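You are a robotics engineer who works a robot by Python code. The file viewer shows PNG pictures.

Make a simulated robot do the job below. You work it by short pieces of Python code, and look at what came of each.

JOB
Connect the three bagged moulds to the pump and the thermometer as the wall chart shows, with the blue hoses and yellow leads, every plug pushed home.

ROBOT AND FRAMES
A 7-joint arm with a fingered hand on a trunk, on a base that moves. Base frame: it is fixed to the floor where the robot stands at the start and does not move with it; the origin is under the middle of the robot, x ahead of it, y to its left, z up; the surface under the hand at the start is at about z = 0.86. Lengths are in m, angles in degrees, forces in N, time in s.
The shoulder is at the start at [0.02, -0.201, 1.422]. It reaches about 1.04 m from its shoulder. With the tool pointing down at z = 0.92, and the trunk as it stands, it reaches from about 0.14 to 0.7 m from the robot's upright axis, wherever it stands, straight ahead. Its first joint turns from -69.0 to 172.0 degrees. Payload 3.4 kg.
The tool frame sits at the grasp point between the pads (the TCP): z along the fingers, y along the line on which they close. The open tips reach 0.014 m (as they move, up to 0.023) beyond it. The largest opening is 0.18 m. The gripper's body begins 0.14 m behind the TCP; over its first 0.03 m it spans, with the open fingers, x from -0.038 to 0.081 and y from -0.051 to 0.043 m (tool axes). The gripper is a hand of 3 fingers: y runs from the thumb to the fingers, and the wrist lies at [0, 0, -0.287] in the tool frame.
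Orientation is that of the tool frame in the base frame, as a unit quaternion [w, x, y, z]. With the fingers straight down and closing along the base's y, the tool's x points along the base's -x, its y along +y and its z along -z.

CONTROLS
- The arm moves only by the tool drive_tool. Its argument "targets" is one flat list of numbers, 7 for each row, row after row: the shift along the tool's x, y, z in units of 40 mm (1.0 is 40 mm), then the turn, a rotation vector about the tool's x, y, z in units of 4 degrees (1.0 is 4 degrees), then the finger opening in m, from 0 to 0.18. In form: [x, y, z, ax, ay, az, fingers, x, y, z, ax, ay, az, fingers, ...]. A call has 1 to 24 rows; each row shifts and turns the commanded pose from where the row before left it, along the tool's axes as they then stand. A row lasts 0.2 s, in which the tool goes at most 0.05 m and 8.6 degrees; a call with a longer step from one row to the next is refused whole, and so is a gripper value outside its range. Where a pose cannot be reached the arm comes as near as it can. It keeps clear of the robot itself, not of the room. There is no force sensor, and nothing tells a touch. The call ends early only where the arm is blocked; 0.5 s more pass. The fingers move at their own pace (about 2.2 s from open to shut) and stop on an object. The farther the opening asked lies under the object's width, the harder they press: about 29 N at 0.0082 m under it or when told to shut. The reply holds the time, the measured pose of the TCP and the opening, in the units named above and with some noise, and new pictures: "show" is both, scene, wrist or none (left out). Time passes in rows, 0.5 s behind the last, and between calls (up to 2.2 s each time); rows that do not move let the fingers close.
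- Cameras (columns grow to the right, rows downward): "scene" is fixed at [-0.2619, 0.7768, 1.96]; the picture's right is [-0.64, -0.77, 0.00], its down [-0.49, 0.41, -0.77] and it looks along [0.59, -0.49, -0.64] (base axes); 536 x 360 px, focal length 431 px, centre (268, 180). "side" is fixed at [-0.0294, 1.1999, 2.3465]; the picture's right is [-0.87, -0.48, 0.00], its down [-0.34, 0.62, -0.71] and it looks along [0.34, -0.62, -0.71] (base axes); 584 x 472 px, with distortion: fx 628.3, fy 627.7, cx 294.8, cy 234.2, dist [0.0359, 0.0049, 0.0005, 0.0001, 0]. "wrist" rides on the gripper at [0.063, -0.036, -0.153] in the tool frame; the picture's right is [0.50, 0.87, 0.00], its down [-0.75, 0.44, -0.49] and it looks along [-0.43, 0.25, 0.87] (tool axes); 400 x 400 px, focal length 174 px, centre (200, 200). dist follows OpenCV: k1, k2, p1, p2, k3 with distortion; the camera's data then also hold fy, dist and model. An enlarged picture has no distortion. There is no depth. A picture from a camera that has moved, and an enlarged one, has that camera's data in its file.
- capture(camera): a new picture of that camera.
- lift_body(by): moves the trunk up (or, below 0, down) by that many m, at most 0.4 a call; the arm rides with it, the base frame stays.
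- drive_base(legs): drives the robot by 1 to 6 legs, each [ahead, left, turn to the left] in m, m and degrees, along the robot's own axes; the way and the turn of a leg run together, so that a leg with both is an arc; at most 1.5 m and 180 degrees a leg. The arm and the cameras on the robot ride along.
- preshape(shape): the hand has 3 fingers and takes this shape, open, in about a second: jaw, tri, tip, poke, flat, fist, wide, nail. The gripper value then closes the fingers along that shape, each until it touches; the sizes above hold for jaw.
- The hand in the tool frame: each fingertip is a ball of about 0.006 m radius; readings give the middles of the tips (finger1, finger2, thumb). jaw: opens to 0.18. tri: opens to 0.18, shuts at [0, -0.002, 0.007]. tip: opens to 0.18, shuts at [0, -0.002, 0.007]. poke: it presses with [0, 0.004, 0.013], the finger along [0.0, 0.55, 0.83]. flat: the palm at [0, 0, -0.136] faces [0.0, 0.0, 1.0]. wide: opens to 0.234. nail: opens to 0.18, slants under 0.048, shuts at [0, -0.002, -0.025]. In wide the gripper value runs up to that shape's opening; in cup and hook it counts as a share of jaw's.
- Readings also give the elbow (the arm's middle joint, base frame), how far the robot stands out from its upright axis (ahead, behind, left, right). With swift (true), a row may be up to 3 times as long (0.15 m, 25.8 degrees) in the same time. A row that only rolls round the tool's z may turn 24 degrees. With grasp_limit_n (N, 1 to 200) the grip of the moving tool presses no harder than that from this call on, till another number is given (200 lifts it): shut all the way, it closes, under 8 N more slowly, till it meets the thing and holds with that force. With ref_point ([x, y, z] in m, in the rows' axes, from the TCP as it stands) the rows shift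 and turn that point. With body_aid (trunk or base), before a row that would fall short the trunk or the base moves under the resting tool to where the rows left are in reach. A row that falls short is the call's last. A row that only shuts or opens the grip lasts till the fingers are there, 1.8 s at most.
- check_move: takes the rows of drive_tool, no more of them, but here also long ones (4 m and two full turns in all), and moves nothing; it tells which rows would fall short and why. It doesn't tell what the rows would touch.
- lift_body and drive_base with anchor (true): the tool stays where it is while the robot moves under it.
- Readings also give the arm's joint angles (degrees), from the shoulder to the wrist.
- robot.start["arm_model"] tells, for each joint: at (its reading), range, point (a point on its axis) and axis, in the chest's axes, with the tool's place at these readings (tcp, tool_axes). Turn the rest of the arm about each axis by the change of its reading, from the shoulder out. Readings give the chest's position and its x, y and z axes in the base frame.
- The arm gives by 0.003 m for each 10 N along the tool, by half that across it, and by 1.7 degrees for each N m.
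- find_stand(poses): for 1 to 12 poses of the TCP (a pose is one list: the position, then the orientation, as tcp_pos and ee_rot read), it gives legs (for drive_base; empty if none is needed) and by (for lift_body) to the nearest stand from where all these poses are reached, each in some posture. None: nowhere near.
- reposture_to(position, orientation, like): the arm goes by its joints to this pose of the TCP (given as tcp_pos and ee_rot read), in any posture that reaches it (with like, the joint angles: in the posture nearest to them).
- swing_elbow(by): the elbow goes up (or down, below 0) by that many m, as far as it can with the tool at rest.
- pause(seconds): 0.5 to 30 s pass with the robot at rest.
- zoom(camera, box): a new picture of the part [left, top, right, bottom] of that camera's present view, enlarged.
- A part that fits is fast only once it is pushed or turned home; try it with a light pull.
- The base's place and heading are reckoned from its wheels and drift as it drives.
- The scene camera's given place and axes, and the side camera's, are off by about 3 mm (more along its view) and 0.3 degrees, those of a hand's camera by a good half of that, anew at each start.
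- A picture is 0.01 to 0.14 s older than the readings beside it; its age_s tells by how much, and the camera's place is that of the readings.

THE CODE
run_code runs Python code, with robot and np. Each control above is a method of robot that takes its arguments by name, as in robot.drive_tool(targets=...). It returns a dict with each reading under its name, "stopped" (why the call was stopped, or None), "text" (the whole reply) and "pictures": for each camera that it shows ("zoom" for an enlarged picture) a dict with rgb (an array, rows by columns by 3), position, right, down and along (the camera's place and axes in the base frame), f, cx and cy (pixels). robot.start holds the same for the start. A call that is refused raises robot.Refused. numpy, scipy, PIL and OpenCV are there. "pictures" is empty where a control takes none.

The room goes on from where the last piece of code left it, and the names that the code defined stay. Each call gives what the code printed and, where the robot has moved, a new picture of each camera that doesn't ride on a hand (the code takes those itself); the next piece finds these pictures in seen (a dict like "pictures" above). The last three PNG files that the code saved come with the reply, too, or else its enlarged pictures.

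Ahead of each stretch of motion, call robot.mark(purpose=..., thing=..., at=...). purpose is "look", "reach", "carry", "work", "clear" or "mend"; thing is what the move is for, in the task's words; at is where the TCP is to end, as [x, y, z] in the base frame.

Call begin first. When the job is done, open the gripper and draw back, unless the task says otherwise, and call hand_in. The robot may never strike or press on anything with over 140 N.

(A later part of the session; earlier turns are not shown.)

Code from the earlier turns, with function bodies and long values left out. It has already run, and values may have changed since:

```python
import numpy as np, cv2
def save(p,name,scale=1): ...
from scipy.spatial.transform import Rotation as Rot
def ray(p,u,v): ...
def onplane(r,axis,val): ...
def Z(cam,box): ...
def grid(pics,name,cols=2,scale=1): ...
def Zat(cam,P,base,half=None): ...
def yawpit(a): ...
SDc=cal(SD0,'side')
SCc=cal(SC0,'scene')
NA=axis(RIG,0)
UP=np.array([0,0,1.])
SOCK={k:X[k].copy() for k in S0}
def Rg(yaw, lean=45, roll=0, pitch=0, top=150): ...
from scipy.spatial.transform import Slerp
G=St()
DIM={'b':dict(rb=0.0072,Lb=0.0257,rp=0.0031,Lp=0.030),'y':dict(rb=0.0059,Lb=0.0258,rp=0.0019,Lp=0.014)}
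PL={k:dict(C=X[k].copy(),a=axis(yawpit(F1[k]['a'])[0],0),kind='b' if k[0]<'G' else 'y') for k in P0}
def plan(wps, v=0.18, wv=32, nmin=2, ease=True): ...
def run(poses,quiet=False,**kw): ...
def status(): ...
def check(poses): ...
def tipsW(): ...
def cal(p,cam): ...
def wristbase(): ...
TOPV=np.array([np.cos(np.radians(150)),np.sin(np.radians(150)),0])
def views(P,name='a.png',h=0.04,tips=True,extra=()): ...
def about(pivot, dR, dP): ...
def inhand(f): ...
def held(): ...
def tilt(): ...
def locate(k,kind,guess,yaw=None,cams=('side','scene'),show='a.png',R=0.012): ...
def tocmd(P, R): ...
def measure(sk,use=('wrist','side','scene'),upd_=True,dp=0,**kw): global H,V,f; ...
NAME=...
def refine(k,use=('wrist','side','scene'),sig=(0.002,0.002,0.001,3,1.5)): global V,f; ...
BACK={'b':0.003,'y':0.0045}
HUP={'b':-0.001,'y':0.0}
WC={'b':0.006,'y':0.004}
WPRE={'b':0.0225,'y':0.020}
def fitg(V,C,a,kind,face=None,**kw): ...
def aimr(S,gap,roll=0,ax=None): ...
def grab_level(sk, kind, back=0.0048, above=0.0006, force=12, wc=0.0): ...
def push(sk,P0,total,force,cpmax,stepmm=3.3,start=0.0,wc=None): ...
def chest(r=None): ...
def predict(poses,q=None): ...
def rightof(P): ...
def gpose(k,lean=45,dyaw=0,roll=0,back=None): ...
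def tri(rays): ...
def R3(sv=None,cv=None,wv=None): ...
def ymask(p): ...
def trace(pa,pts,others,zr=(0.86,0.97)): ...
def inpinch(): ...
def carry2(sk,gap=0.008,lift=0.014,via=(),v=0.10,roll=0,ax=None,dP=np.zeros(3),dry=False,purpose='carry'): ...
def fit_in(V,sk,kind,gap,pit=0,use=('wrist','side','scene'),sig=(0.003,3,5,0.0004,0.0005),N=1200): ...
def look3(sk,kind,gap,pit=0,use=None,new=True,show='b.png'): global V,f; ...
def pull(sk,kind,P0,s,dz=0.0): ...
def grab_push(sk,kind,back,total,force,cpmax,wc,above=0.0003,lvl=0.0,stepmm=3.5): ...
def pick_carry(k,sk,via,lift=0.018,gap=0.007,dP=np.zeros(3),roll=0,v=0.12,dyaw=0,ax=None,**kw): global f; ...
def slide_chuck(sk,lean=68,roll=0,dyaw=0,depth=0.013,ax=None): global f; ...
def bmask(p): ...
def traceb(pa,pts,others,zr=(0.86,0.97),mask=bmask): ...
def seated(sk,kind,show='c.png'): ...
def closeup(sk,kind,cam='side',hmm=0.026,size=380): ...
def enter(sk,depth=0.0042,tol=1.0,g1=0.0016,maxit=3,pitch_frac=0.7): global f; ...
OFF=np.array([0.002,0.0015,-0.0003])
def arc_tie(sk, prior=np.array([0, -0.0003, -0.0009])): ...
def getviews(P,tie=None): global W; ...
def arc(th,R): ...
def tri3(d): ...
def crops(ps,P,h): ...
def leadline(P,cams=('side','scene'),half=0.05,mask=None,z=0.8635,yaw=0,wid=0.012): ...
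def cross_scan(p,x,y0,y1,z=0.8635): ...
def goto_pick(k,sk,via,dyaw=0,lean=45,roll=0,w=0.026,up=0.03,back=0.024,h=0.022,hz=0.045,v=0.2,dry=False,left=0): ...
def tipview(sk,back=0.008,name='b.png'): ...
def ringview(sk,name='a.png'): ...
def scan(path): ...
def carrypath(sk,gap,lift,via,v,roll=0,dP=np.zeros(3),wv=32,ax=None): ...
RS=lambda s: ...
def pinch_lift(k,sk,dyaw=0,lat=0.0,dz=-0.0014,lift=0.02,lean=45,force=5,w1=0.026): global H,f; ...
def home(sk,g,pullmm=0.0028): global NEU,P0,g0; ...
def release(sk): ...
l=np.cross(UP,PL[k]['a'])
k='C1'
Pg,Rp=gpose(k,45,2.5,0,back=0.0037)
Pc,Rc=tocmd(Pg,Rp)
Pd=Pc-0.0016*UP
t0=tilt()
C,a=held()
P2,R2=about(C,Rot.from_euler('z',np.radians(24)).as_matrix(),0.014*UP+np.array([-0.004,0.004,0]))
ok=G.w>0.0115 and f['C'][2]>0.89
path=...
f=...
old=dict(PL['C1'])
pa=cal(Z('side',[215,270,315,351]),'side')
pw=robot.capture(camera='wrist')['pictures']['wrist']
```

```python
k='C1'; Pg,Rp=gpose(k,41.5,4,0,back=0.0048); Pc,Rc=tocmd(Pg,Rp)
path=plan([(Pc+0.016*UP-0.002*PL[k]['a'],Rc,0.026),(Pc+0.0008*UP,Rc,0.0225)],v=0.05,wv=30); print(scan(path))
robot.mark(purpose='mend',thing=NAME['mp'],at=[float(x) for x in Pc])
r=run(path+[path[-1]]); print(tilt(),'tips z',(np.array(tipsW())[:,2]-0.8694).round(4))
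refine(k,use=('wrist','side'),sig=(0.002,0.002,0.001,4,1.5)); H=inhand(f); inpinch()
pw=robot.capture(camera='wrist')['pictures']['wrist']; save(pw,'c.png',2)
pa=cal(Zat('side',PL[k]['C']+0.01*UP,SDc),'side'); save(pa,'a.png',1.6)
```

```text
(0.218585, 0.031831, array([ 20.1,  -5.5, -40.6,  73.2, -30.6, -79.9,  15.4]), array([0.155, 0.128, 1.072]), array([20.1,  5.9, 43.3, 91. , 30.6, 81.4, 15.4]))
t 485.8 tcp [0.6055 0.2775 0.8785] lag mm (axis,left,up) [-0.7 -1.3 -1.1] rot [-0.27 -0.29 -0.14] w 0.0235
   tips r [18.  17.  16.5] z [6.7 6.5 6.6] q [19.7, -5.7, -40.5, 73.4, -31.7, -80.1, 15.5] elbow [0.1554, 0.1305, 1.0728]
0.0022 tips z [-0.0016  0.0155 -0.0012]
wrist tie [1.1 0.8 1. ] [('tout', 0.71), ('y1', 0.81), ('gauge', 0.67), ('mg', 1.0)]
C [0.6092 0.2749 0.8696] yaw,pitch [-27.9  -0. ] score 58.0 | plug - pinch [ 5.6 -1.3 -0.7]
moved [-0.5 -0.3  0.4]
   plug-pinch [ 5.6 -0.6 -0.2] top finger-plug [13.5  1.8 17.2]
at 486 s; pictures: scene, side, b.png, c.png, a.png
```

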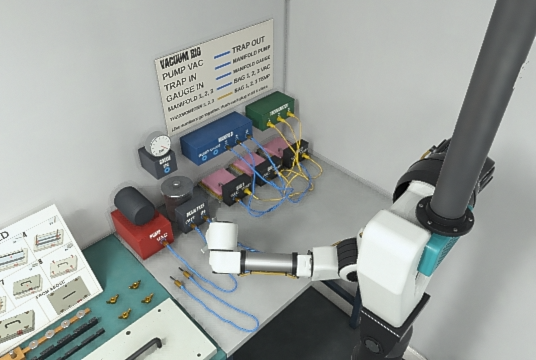

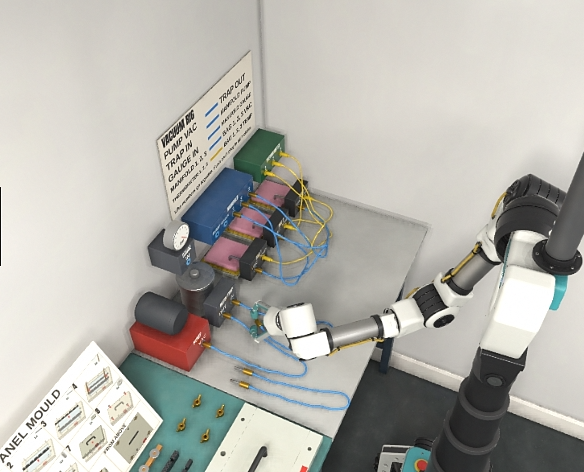

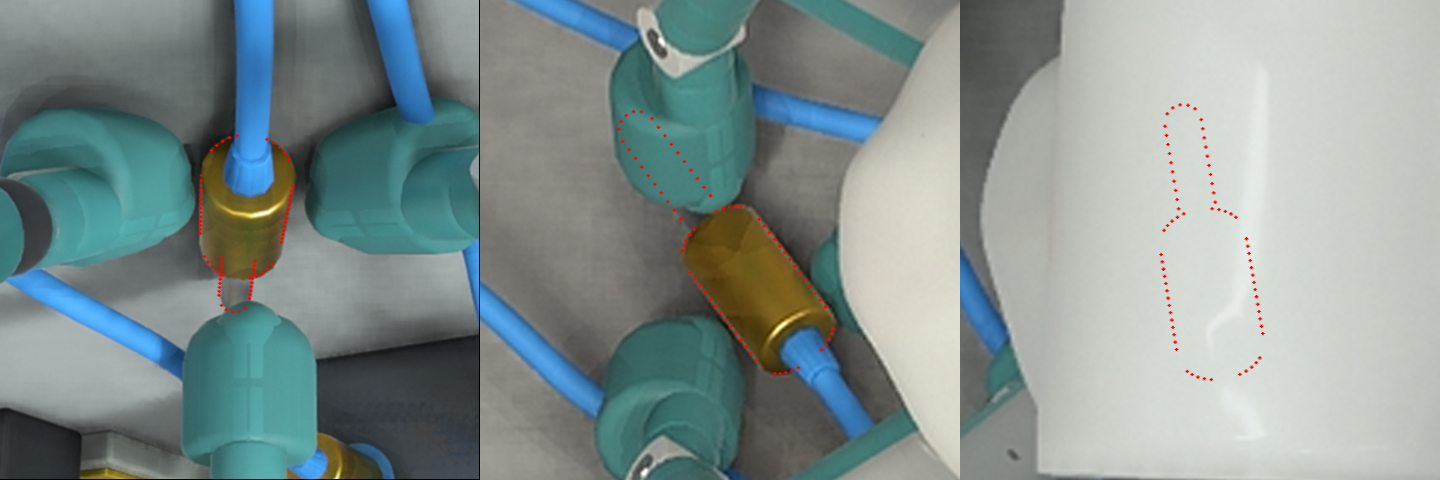

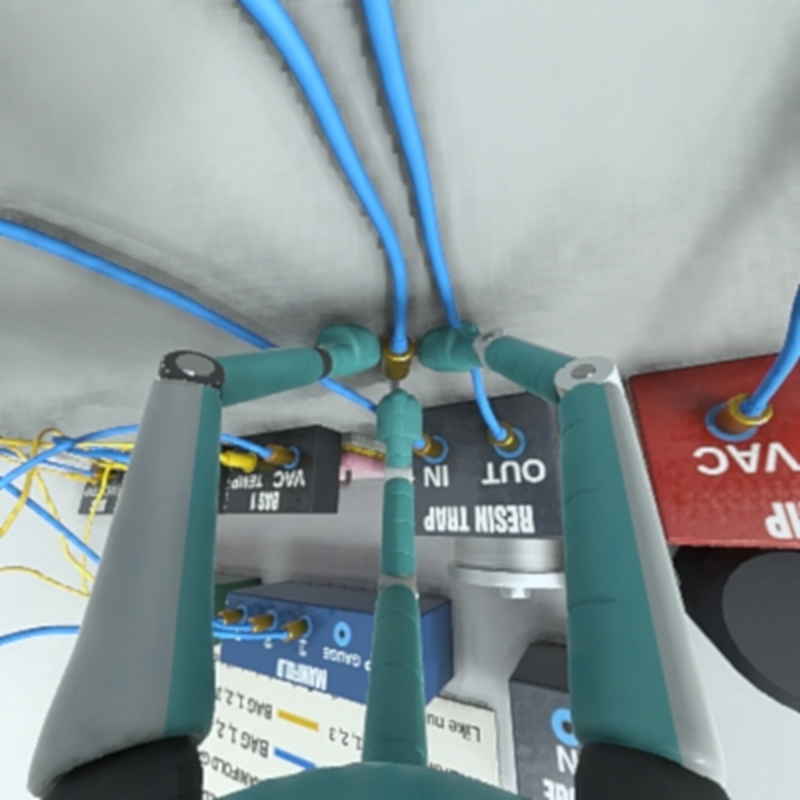

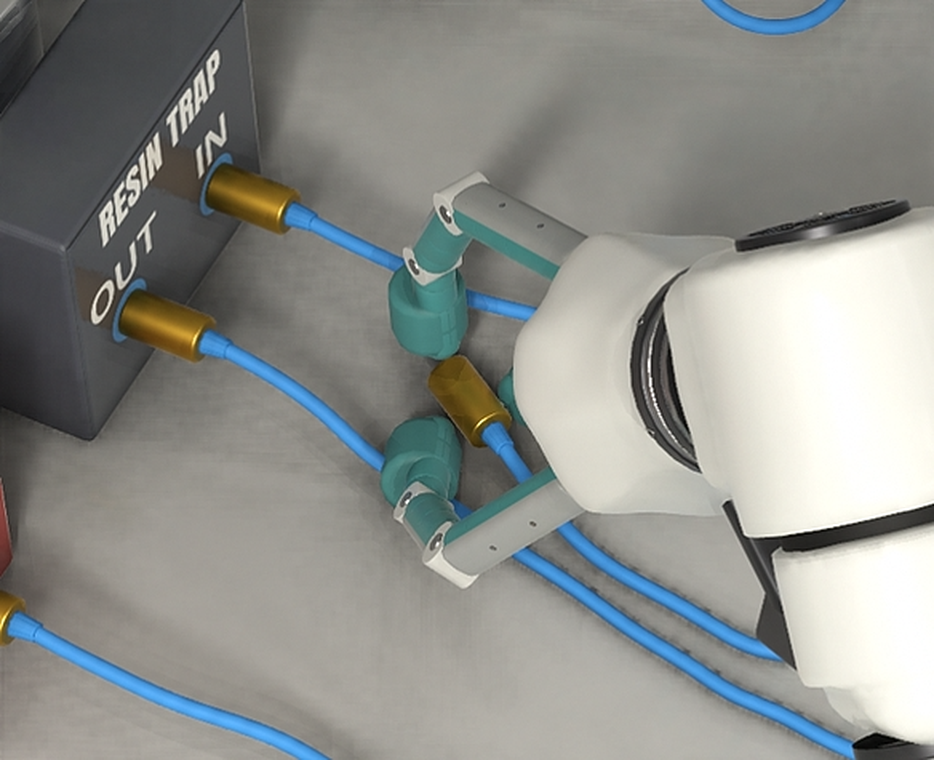

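```python
Pd=G.cp-0.0012*UP+0.0006*PL[k]['a']-0.0005*np.cross(UP,PL[k]['a']); Rc=G.cR.copy()
robot.mark(purpose='mend',thing=NAME['mp'],at=[float(x) for x in Pd])
r=run([(Pd,Rc,0.0225),(Pd,Rc,0.006),(Pd,Rc,0.006),(Pd,Rc,0.006)],grasp_limit_n=5); print('tilt',tilt(),'tips z',(np.array(tipsW())[:,2]-0.8694).round(4))
wristbase(); V=getviews(PL[k]['C']+0.008*PL[k]['a']); f=fitg(V,PL[k]['C'],PL[k]['a'],'b',use=('wrist','side'),sig=(0.002,0.002,0.001,3,2),show='a.png'); H=inhand(f); inpinch()
r=run([(Pd+s*UP,Rc,0.006) for s in (0.002,0.005,0.009,0.013)])
f=measure(None,show='b.png',use=('wrist','side'),sig=(0.002,0.002,0.002,4,5)); inpinch()
```

```text
t 487.2 tcp [0.6051 0.2757 0.8782] lag mm (axis,left,up) [-1.5 -2.3 -0.2] rot [-0.18 -0.34 -0.1 ] w 0.0131
   tips r [13.7 11.2 11.8] z [7.1 7.1 7.3] q [19.6, -5.6, -40.6, 73.3, -31.7, -79.9, 15.6] elbow [0.149, 0.1275, 1.0738]
tilt 0.0021 tips z [-0.0001  0.0109 -0.0006]
wrist tie [ 1.1  0.1 -0.7] [('tout', 0.71), ('y1', 0.79), ('gauge', 0.6), ('mg', 1.0)]
C [0.6109 0.2745 0.8687] yaw,pitch [-28.3   0. ] score 39.1 | plug - pinch [ 4.8 -0.2 -0.8]
   plug-pinch [ 5.4  1.  -0.5] top finger-plug [ 7.7 -0.1 12.2]
t 488.5 tcp [0.6054 0.2783 0.8888] lag mm (axis,left,up) [-1.   0.2 -2.6] rot [-0.22 -0.2  -0.14] w 0.0119
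   tips r [13.7  9.7 13.2] z [7.1 7.1 7.7] q [19.9, -5.2, -41.1, 75.3, -30.8, -81.8, 14.9] elbow [0.1563, 0.1251, 1.0674]
wrist tie [ 1.2  1.  -0.4] [('tout', 0.75), ('y1', 0.79), ('gauge', 0.54), ('mg', 1.0)]
C [0.6101 0.2749 0.8796] yaw,pitch [-27.    0.8] score 43.1 | plug - pinch [ 4.3 -0.  -1.3]
in hand change [-0.7  0.2 -0.9] lean_eff 40.8 dw [-0.1 -0.1  0.1]
   plug-pinch [ 5.   0.7 -1.3] top finger-plug [ 7.5 -0.2 12. ]
at 489 s; pictures: scene, side, a.png, b.png
```

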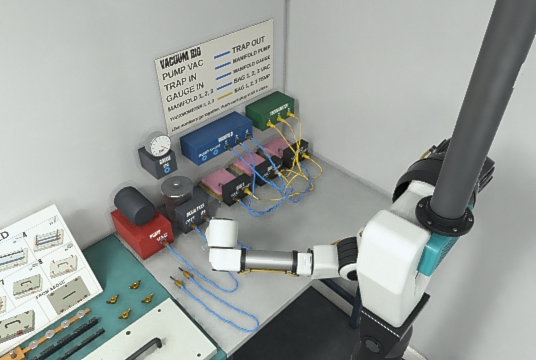

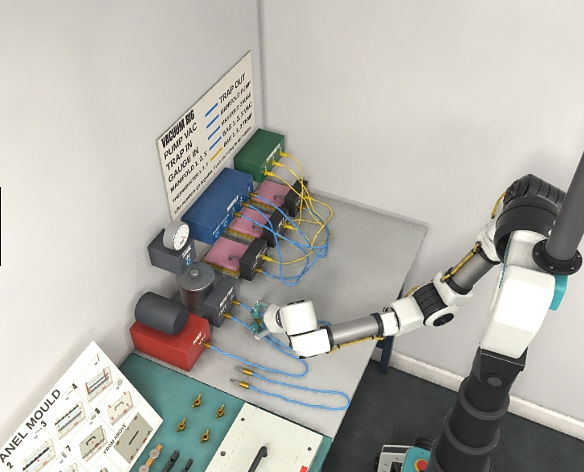

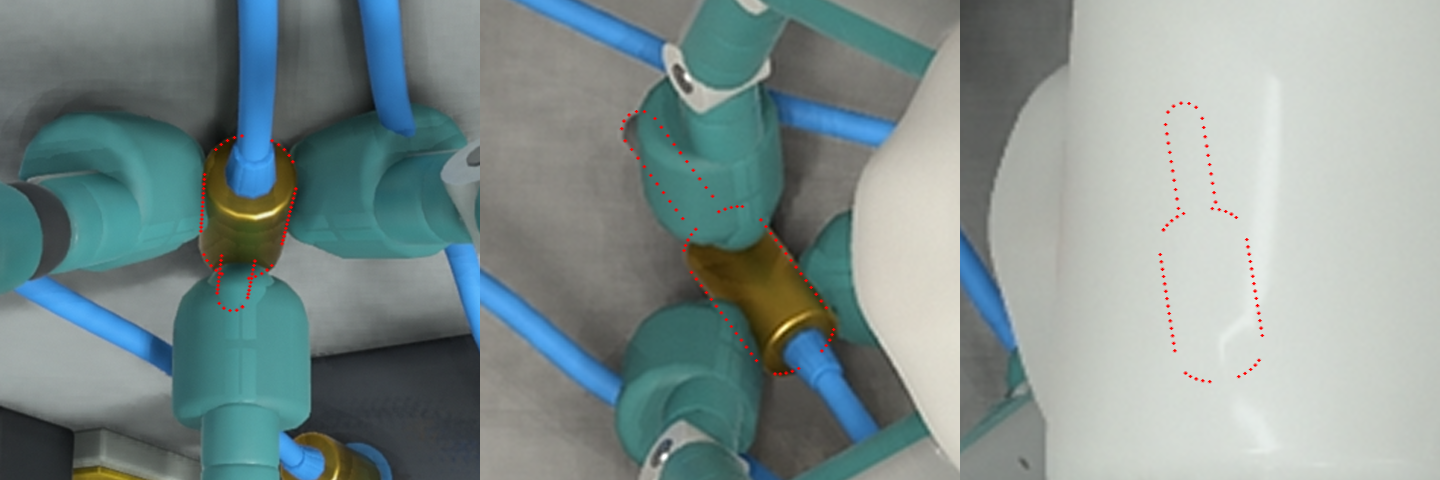

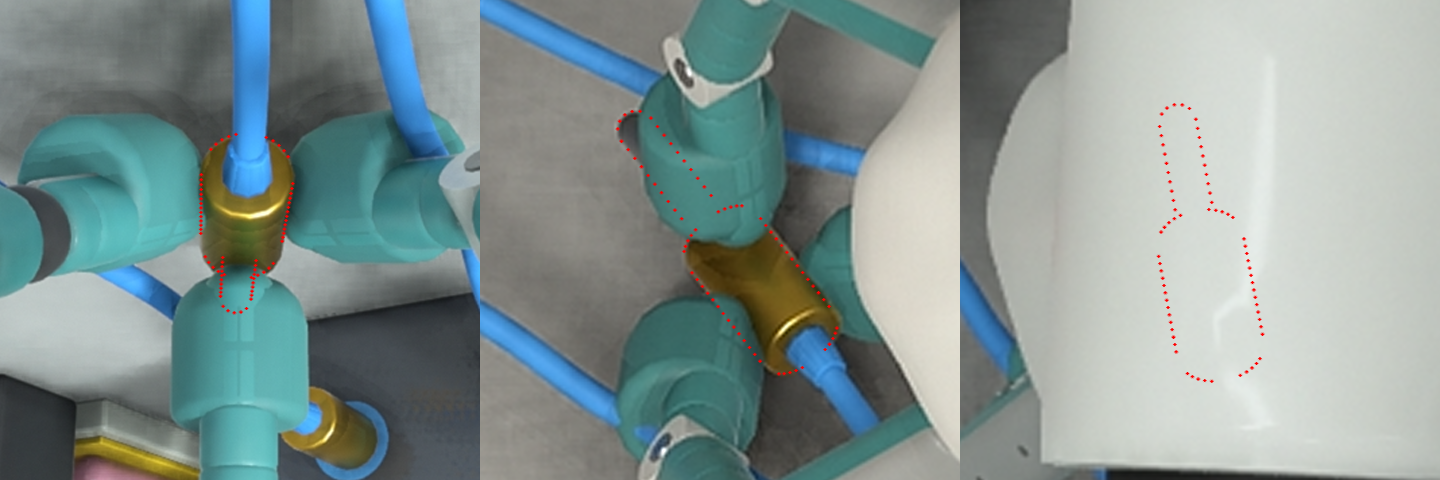

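```python
w=G.cw; Pe,Re=aimr(SOCK['mp'],0.007,0,None); Pe=Pe+np.array([0.001,0.001,0.0005]); Rs=Slerp([0,1],Rot.from_matrix([G.cR,Re])); RS=lambda s:Rs([s]).as_matrix()[0]
wps=[(G.cp+np.array([-0.003,0.001,0.005]),RS(0.45),w),(np.array([0.606,0.274,0.93]),RS(0.7),w),(np.array([0.63,0.24,0.998]),RS(0.85),w),(np.array([0.68,0.187,1.056]),RS(0.97),w),(np.array([0.715,0.169,1.064]),Re,w),(Pe,Re,w)]
path=plan(wps,v=0.14,wv=35); print(len(path),scan(path))
robot.mark(purpose='carry',thing=NAME['mp'],at=[float(x) for x in Pe])
r=run(path+[path[-1]]); print(r['stands out'],tilt())
f=measure('mp',sig=(0.003,0.002,0.002,5,6),show='a.png'); inpinch()
```

```text
14 (0.278892, 0.181998, array([ 36.7,  14.3, -28.6,  89.7,  10.6, -79.8, -31. ]), array([0.266, 0.006, 1.137]), array([ 36.7,  15.3,  41.6, 104.4,  28.6,  86.1,  31. ]))
t 491.8 tcp [0.7524 0.1682 1.0643] lag mm (axis,left,up) [-0.7 -2.2 -1.2] rot [-0.24 -0.1  -0.16] w 0.0051
   tips r [9.6 9.5 8.8] z [8.4 7.6 7. ] q [36.2, 14.1, -28.9, 91.0, 9.3, -80.6, -30.5] elbow [0.2637, 0.008, 1.1361]
[0.795, 0.278, 0.256, 0.36] 0.0035
wrist tie [ 0.2 -0.2 -1.9] [('mg', 0.46), ('gauge', 1.0), ('y1', 0.81)]
C [0.7562 0.1668 1.0541] yaw,pitch [ 0.5 -7.8] score 36.1 | plug - pinch [ 3.1 -1.3 -1.6]
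tip - socket [-7.1 -4.6 -4.8] front-socket [-36.8  -2.7  -0.7]
in hand change [-0.1 -1.8  0.1] lean_eff 48.2 dw [-0.  -0.1 -0. ]
   plug-pinch [ 3.6 -1.  -2.1] top finger-plug [ 5.7  2.2 12.6]
at 492 s; pictures: scene, side, a.png
```

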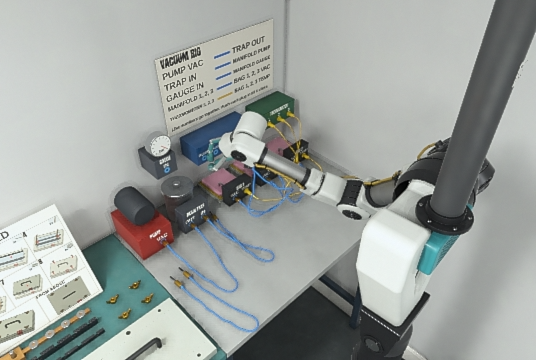

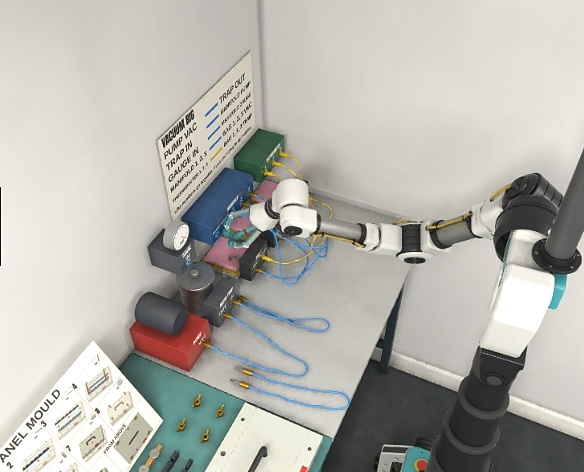

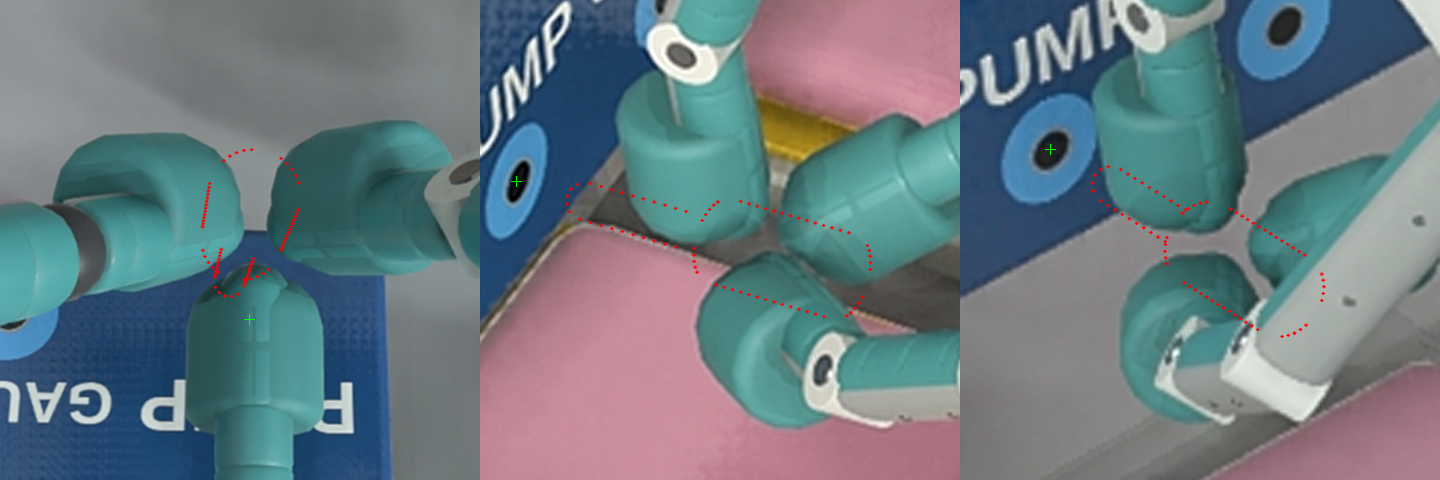

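```python
pa=cal(Z('side',[205,255,345,368]),'side'); save(pa,'a.png',2)
pb=cal(Zat('scene',np.array([0.58,0.25,0.88]),SCc,half=60),'scene'); save(pb,'b.png',2)
pw=robot.capture(camera='wrist')['pictures']['wrist']; save(pw,'c.png',2)
```

```text
at 492 s; pictures: a.png, b.png, c.png
```

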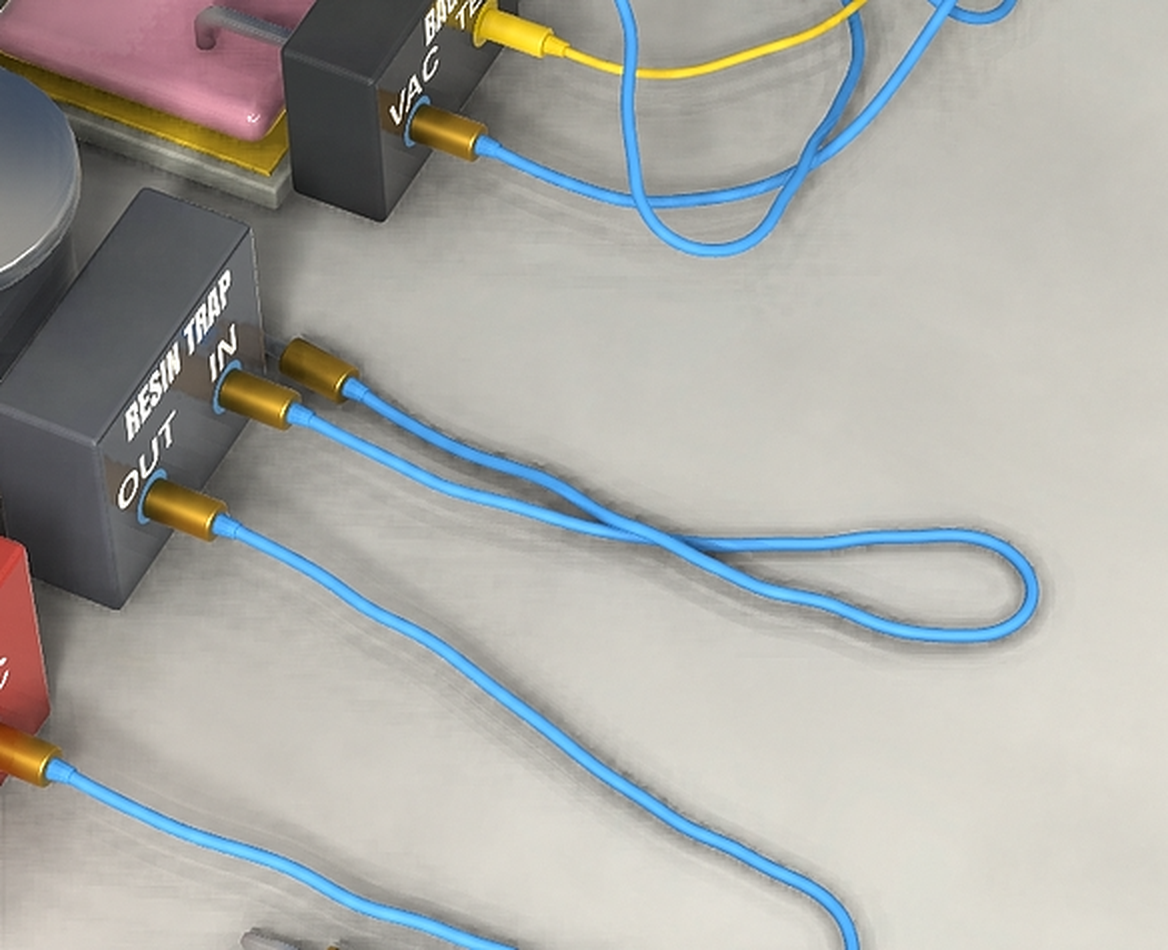

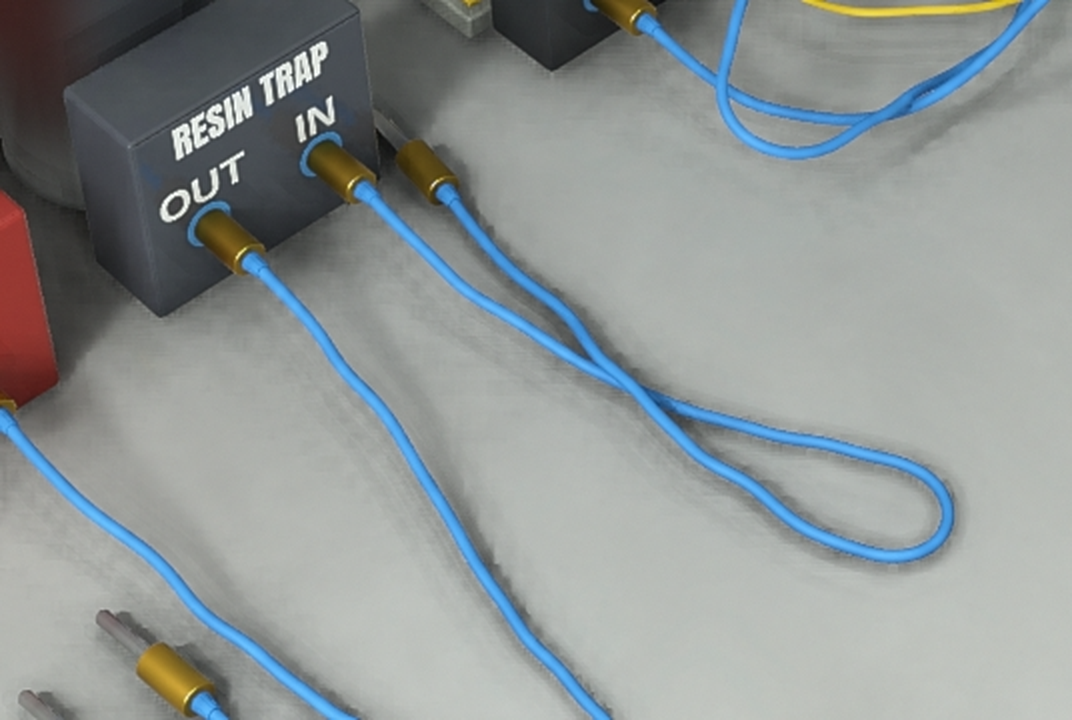

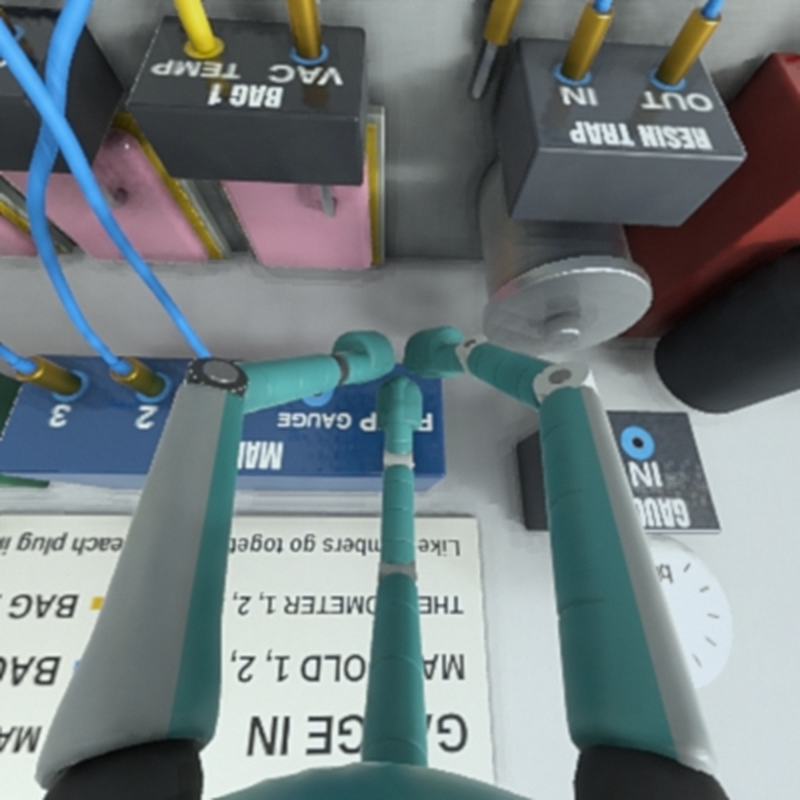

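```python
g=onplane(ray(pa,318/2,368/2),2,0.8694); print(g)
f=locate('C1','b',g[:2],yaw=0,show='a.png')
pwc=cal(pw,'wrist')
print('corner top',tri([ray(pa,249/2,224/2),ray(pb,358/2,12/2),ray(pwc,533/2,148/2)]))
print('corner bottom',tri([ray(pa,266/2,362/2),ray(pb,380/2,172/2),ray(pwc,517/2,41/2)]))
print('box1 FL',tri([ray(pa,384/2,220/2),ray(pb,552/2,68/2),ray(pwc,366/2,30/2)]))
_=traceb(pa,[(380,404),(440,442),(500,465),(560,487),(610,520),(680,549),(760,587)],[pb],zr=(0.86,0.90),mask=bmask)
print(); _=traceb(pa,[(330,429),(390,462),(450,487),(520,508),(580,527),(740,545),(840,543)],[pb],zr=(0.86,0.91),mask=bmask)
```

```text
[0.6986109  0.21788271 0.8694    ]
C1 [0.6979 0.2187 0.8694] -4.1 [64, 70]
corner top (array([0.7137251 , 0.23129004, 0.95368589]), [0.8, 1.0, 1.1])
corner bottom (array([0.71176196, 0.23043568, 0.87151964]), [4.4, 3.8, 0.9])
box1 FL (array([0.71742101, 0.14356867, 0.86628229]), [0.6, 0.7, 1.1])
(380, 404) [(0.669, 0.223, 0.872)]
(440, 442) [(0.646, 0.22, 0.861)]
(500, 465) [(0.62, 0.22, 0.864)]
(560, 487) [(0.593, 0.224, 0.872)]
(610, 520) [(0.57, 0.229, 0.874)]
(680, 549) [(0.542, 0.227, 0.872)]
(760, 587) [(0.51, 0.228, 0.872)]

(330, 429) [(0.666, 0.258, 0.897)]
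(390, 462) [(0.646, 0.252, 0.885)]
(450, 487) [(0.62, 0.253, 0.887)]
(520, 508) [(0.602, 0.237, 0.869)]
(580, 527) []
(740, 545) [(0.527, 0.211, 0.866), (0.525, 0.215, 0.872), (0.523, 0.219, 0.877), (0.521, 0.223, 0.883), (0.518, 0.226, 0.889)]
(840, 543) [(0.493, 0.2, 0.876)]
at 492 s; pictures: a.png
```

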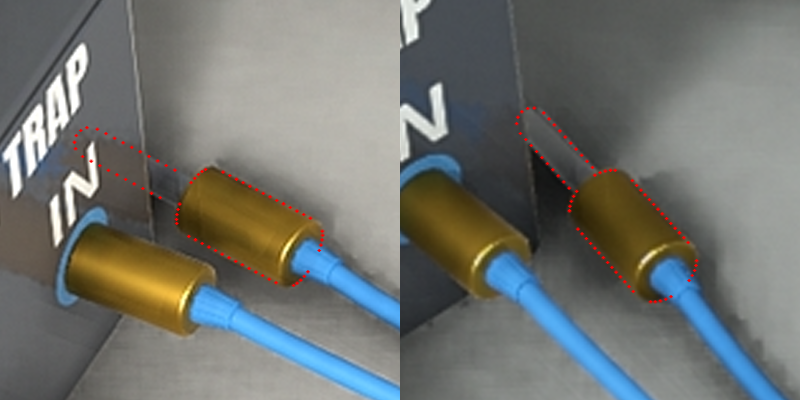

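```python
print(TOPV,OFF,BACK,HUP,WPRE,WC,DIM)
status()
```

```text
[-0.8660254  0.5        0.       ] [ 0.002   0.0015 -0.0003] {'b': 0.003, 'y': 0.004} {'b': -0.001, 'y': 0.0} {'b': 0.0225, 'y': 0.019} {'b': 0.006, 'y': 0.006} {'b': {'rb': 0.0072, 'Lb': 0.0257, 'rp': 0.0031, 'Lp': 0.03}, 'y': {'rb': 0.0059, 'Lb': 0.0258, 'rp': 0.0019, 'Lp': 0.014}}
t 491.8 tcp [0.75188779 0.16761871 1.06499031] lag mm (axis,left,up) [-1.3 -2.7 -0.5] rot [-0.35 -0.24 -0.25] w 0.0051
   tips r [9.6 9.5 8.8] z [8.4 7.6 7. ] q [36.2, 14.1, -28.9, 91.0, 9.3, -80.6, -30.5] elbow [0.2637, 0.008, 1.1361]
at 492 s; pictures: none, as the robot has not moved
```

```python
f=locate('C1','b',(0.6979,0.2187),yaw=-4,show='a.png')
P=np.array([0.68,0.21,0.875])
ps={c:cal(Zat(c,P,b),c) for c,b in (('side',SDc),('scene',SCc))}
qs=crops(ps,P,0.07)
grid([q['rgb'] for q in qs.values()],'b.png',2)
W=wristbase()
pw=robot.capture(camera='wrist')['pictures']['wrist']
from PIL import Image
Image.fromarray(pw['rgb']).resize((800,800),Image.LANCZOS).save('c.png')
```

```text
C1 [0.6979 0.2187 0.8694] -3.7 [65, 67]
at 492 s; pictures: a.png, b.png, c.png
```

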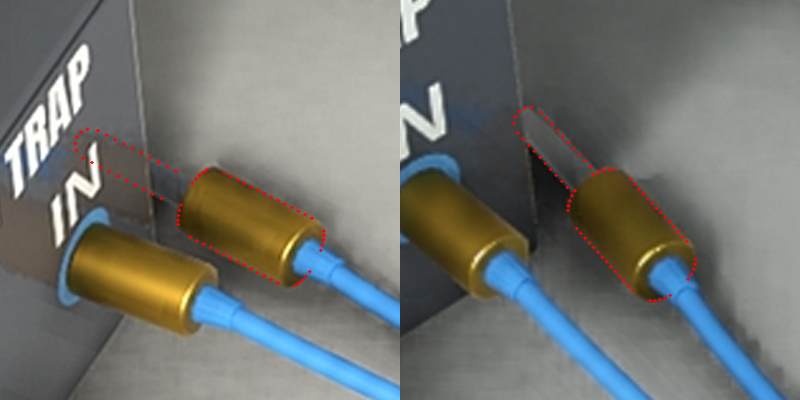

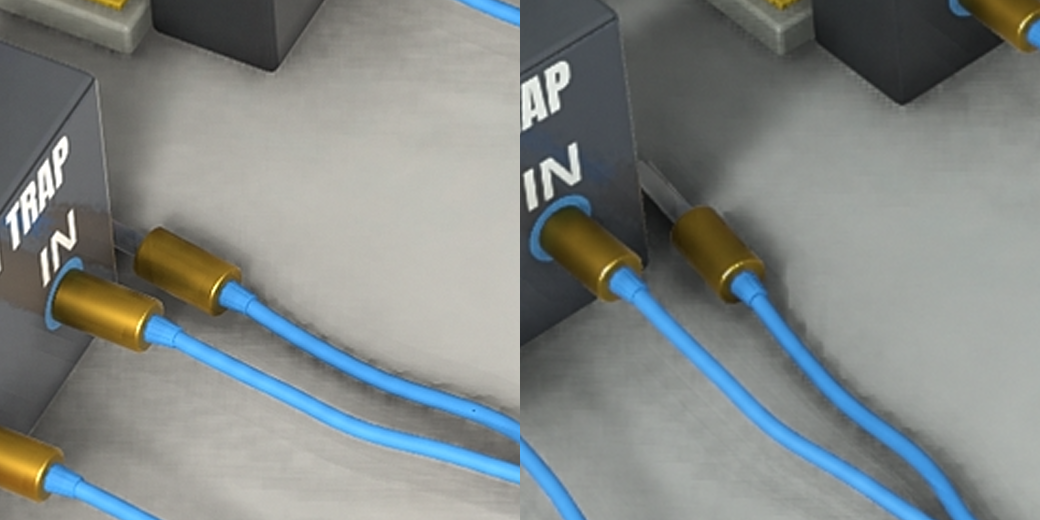

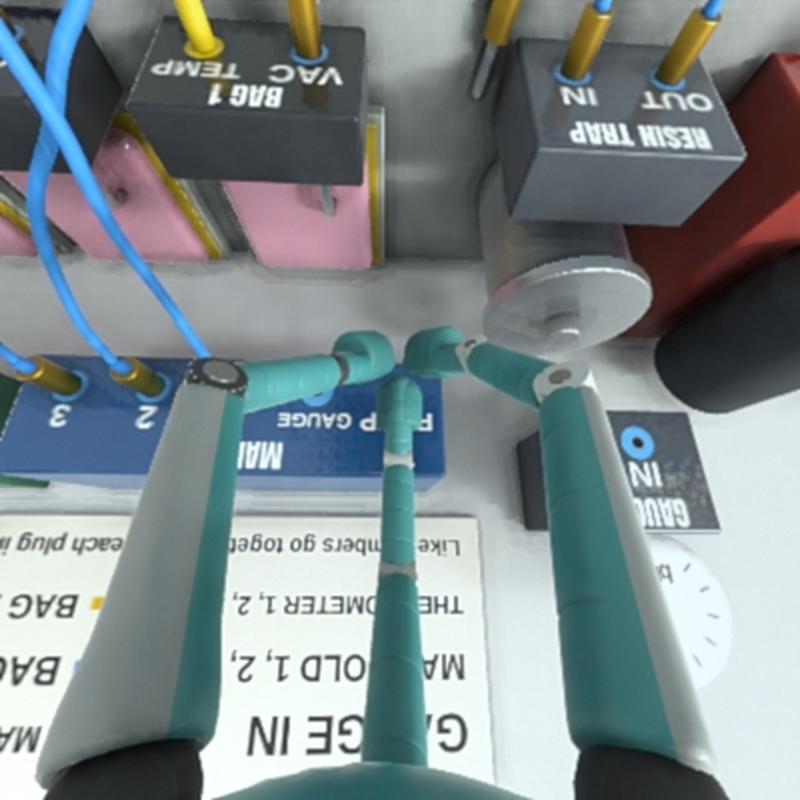

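```python
Rh=Rg(np.radians(20),45,0)
def tcp_for(mid,R,r=0.0215): return np.array(mid)-R@(-TOPV*r/2+np.array([0,0,0.007]))
Pm=tcp_for([0.677,0.222,0.8694],Rh)
Ph=Pm+0.026*UP+OFF
Rs=Slerp([0,1],Rot.from_matrix([G.cR,Rh]))
wps=[(np.array([0.70,0.195,1.02]),Rs([0.5]).as_matrix()[0],0.026),(Ph+np.array([-0.004,-0.003,0.035]),Rs([0.95]).as_matrix()[0],0.026),(Ph,Rh,0.026)]
path=plan(wps,v=0.16); print(scan(path)); check(path)
print(Pm,Ph)
```

```text
(0.291894, 0.180343, array([ 19.4,  15.6, -33.8,  89.1,   6. , -55. , -35.2]), array([ 0.171, -0.016,  1.078]), array([34.1, 16.4, 33.8, 98.5,  9.8, 79.4, 35.2]))
8 rows; every row is in reach
fingertips at the last pose, as now bent (base frame): [[0.68, 0.231, 0.897], [0.692, 0.227, 0.907], [0.685, 0.215, 0.898]]
[0.67949174 0.22290692 0.88195115] [0.68149174 0.22440692 0.90765115]
at 492 s; pictures: scene, side
```

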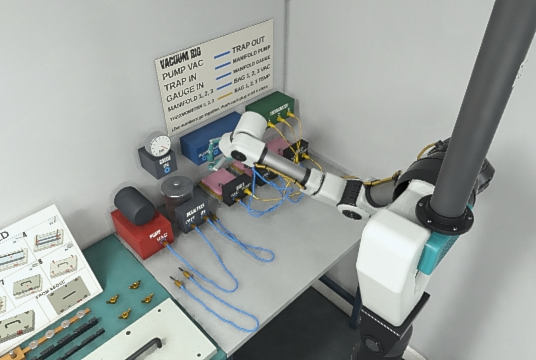

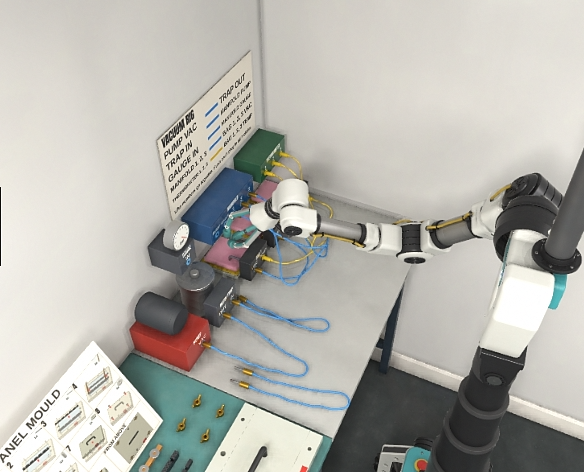

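```python
robot.mark(purpose='mend',thing=NAME['mp'],at=[float(x) for x in Ph])
r=run(path+[path[-1]])
print(np.array(tipsW()).round(4))
W=wristbase()
ps=views(np.array([0.682,0.225,0.882]),'a.png',h=0.05)
```

```text
t 493.9 tcp [0.6811 0.2219 0.9056] lag mm (axis,left,up) [-0.6 -2.5 -2.1] rot [-0.16 -0.15 -0.52] w 0.0235
   tips r [18.9 18.7 18.3] z [8.1 8.  6.6] q [19.1, 15.8, -34.3, 89.8, 4.8, -55.4, -33.9] elbow [0.1691, -0.0147, 1.0766]
[[0.6747 0.2369 0.893 ]
 [0.6987 0.2288 0.9132]
 [0.6846 0.2064 0.8945]]
at 494 s; pictures: scene, side, a.png
```

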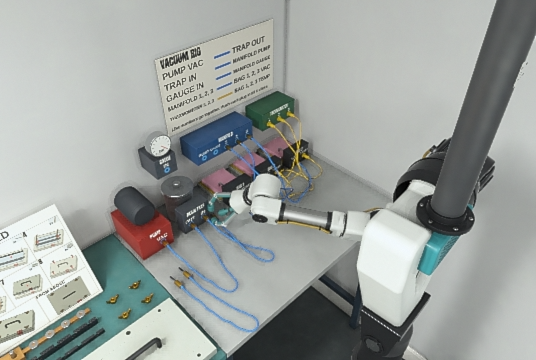

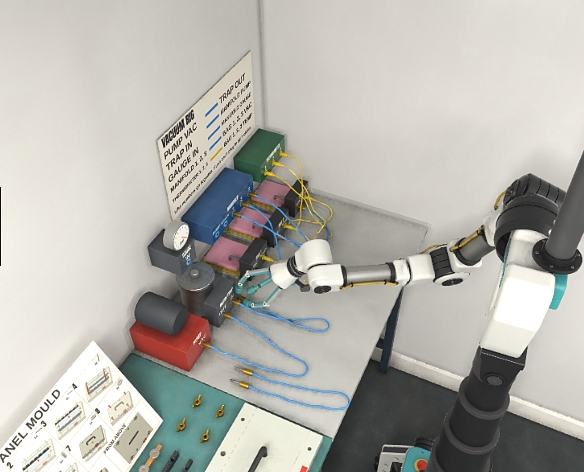

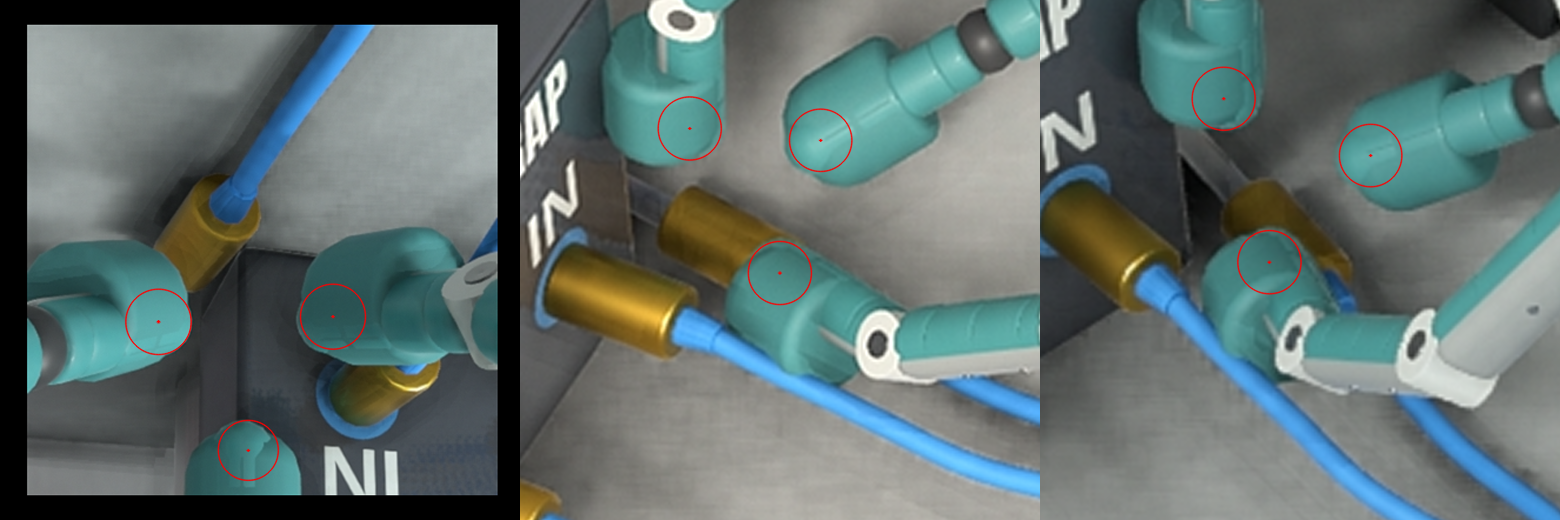

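```python
P0_=G.cp.copy(); R_=G.cR.copy()
wps=[(P0_+np.array([0,-0.003,-0.012]),R_,0.026),(P0_+np.array([0.001,-0.007,-0.021]),R_,0.026),(P0_+np.array([0.004,-0.020,-0.0215]),R_,0.026),(P0_+np.array([0.008,-0.036,-0.0215]),R_,0.026)]
path=plan(wps,v=0.04)
robot.mark(purpose='mend',thing=NAME['mp'],at=[float(x) for x in wps[-1][0]])
t0=tilt(); r=run(path+[path[-1]]); print(t0,tilt())
print(np.array(tipsW()).round(4))
W=wristbase()
ps=views(np.array([0.692,0.198,0.872]),'a.png',h=0.05)
```

```text
t 496.2 tcp [0.6884 0.1873 0.8857] lag mm (axis,left,up) [-1.2 -1.  -0.5] rot [-0.06 -0.16 -0.48] w 0.0246
   tips r [20.2 18.7 18.3] z [6.4 8.  6.6] q [18.4, 18.8, -33.3, 87.5, 8.0, -51.1, -35.5] elbow [0.1637, -0.0376, 1.079]
0.0028 0.0028
[[0.6801 0.2029 0.874 ]
 [0.706  0.1942 0.8933]
 [0.692  0.1718 0.8745]]
at 496 s; pictures: scene, side, a.png
```

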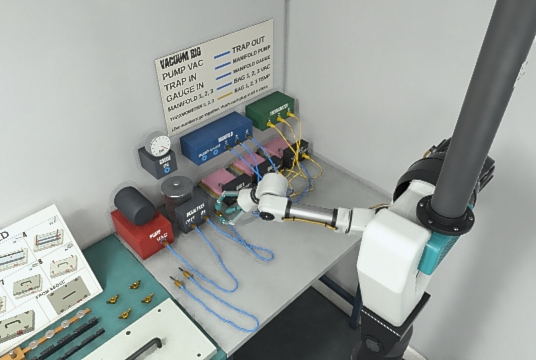

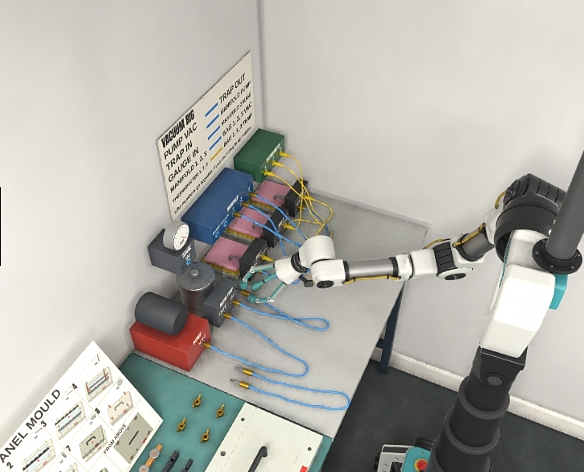

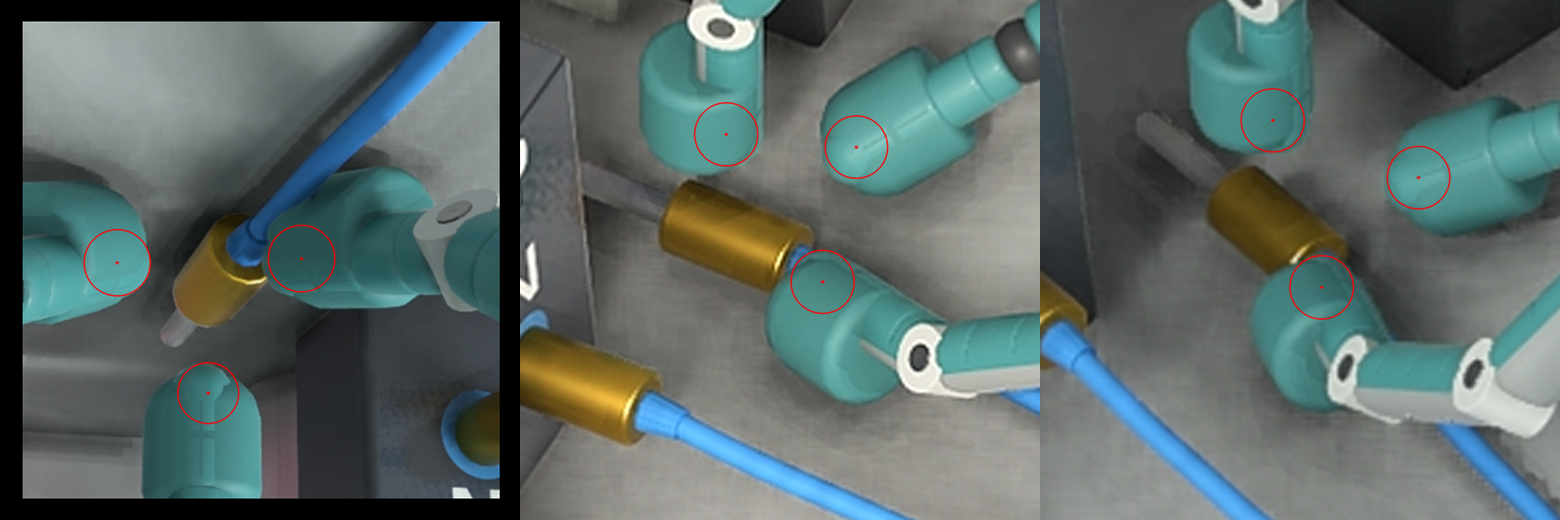

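```python
f=locate('C1','b',(0.698,0.193),yaw=0,show=None)
refine('C1')
print(PL['C1'],np.degrees(yawpit(PL['C1']['a'])))
Pg,Rp=gpose('C1',45,0,0,back=0.0035); print(Pg,G.p)
```

```text
C1 [0.7036 0.1958 0.8694] 2.1 [62, 60]
wrist tie [-0.1  0.4 -0.9] [('y1', 0.77), ('mp', 1.0), ('mg', 0.98)]
C [0.704  0.1957 0.8692] yaw,pitch [2.3 0.1] score 84.3 | plug - pinch [18.2  9.1 -6.2]
moved [ 0.3 -0.2 -0.2]
{'C': array([0.70395065, 0.19566545, 0.86916799]), 'a': array([0.99922866, 0.03926934, 0.        ]), 'kind': 'b'} [2.25054586 0.        ]
[0.70031204 0.19552246 0.87792607] [0.68845064 0.18583905 0.88681564]
at 496 s; pictures: b.png
```

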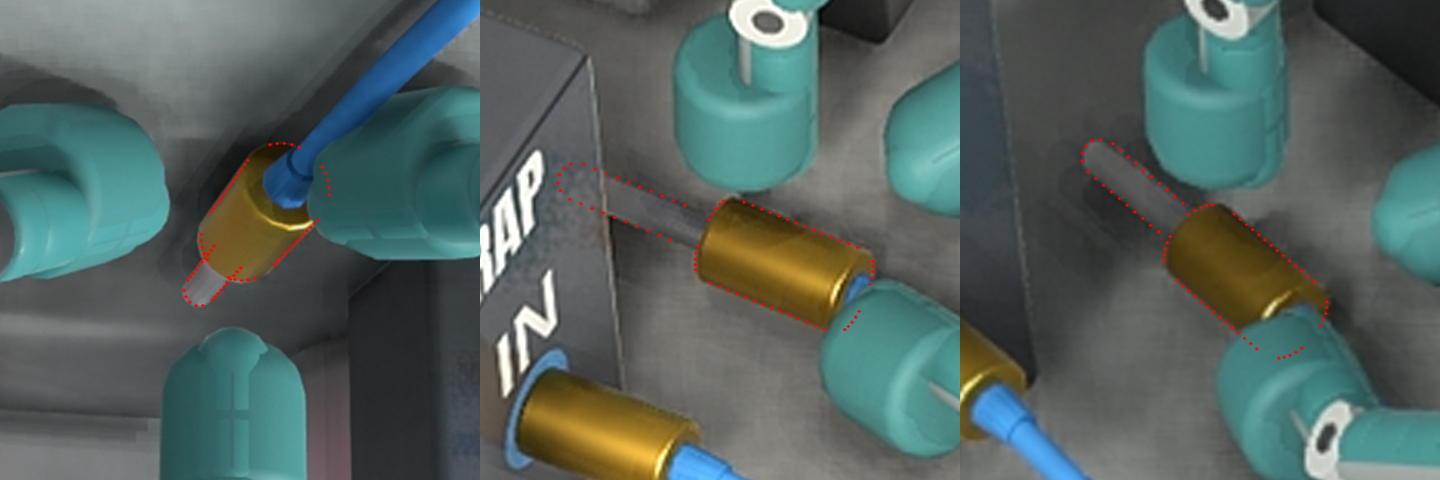

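```python
Pg,Rp=gpose('C1',45,3,0,back=0.0035); Pc,Rc=tocmd(Pg,Rp)
path=plan([(Pc+0.006*UP-0.001*PL['C1']['a'],Rc,0.026)],v=0.04,wv=25)
robot.mark(purpose='mend',thing=NAME['mp'],at=[float(x) for x in path[-1][0]])
r=run(path+[path[-1]])
refine('C1')
print(np.array(tipsW()).round(4))
```

```text
t 498.0 tcp [0.6984 0.1961 0.8822] lag mm (axis,left,up) [-2.1 -1.8 -1.1] rot [-0.18 -0.02 -0.5 ] w 0.0238
   tips r [18.  18.7 18.3] z [8.6 8.  6.6] q [19.1, 9.1, -30.6, 80.9, -9.0, -55.4, -21.9] elbow [0.1683, 0.0253, 1.0694]
wrist tie [-0.1  0.3  0.5] [('y1', 0.79), ('mg', 1.0)]
C [0.7087 0.1963 0.869 ] yaw,pitch [-4.1 -0.2] score 67.9 | plug - pinch [10.7  1.7 -2.2]
moved [ 4.8  0.4 -0.2]
[[0.6971 0.211  0.8704]
 [0.7179 0.1982 0.8907]
 [0.6988 0.1798 0.8719]]
at 498 s; pictures: scene, side, b.png
```

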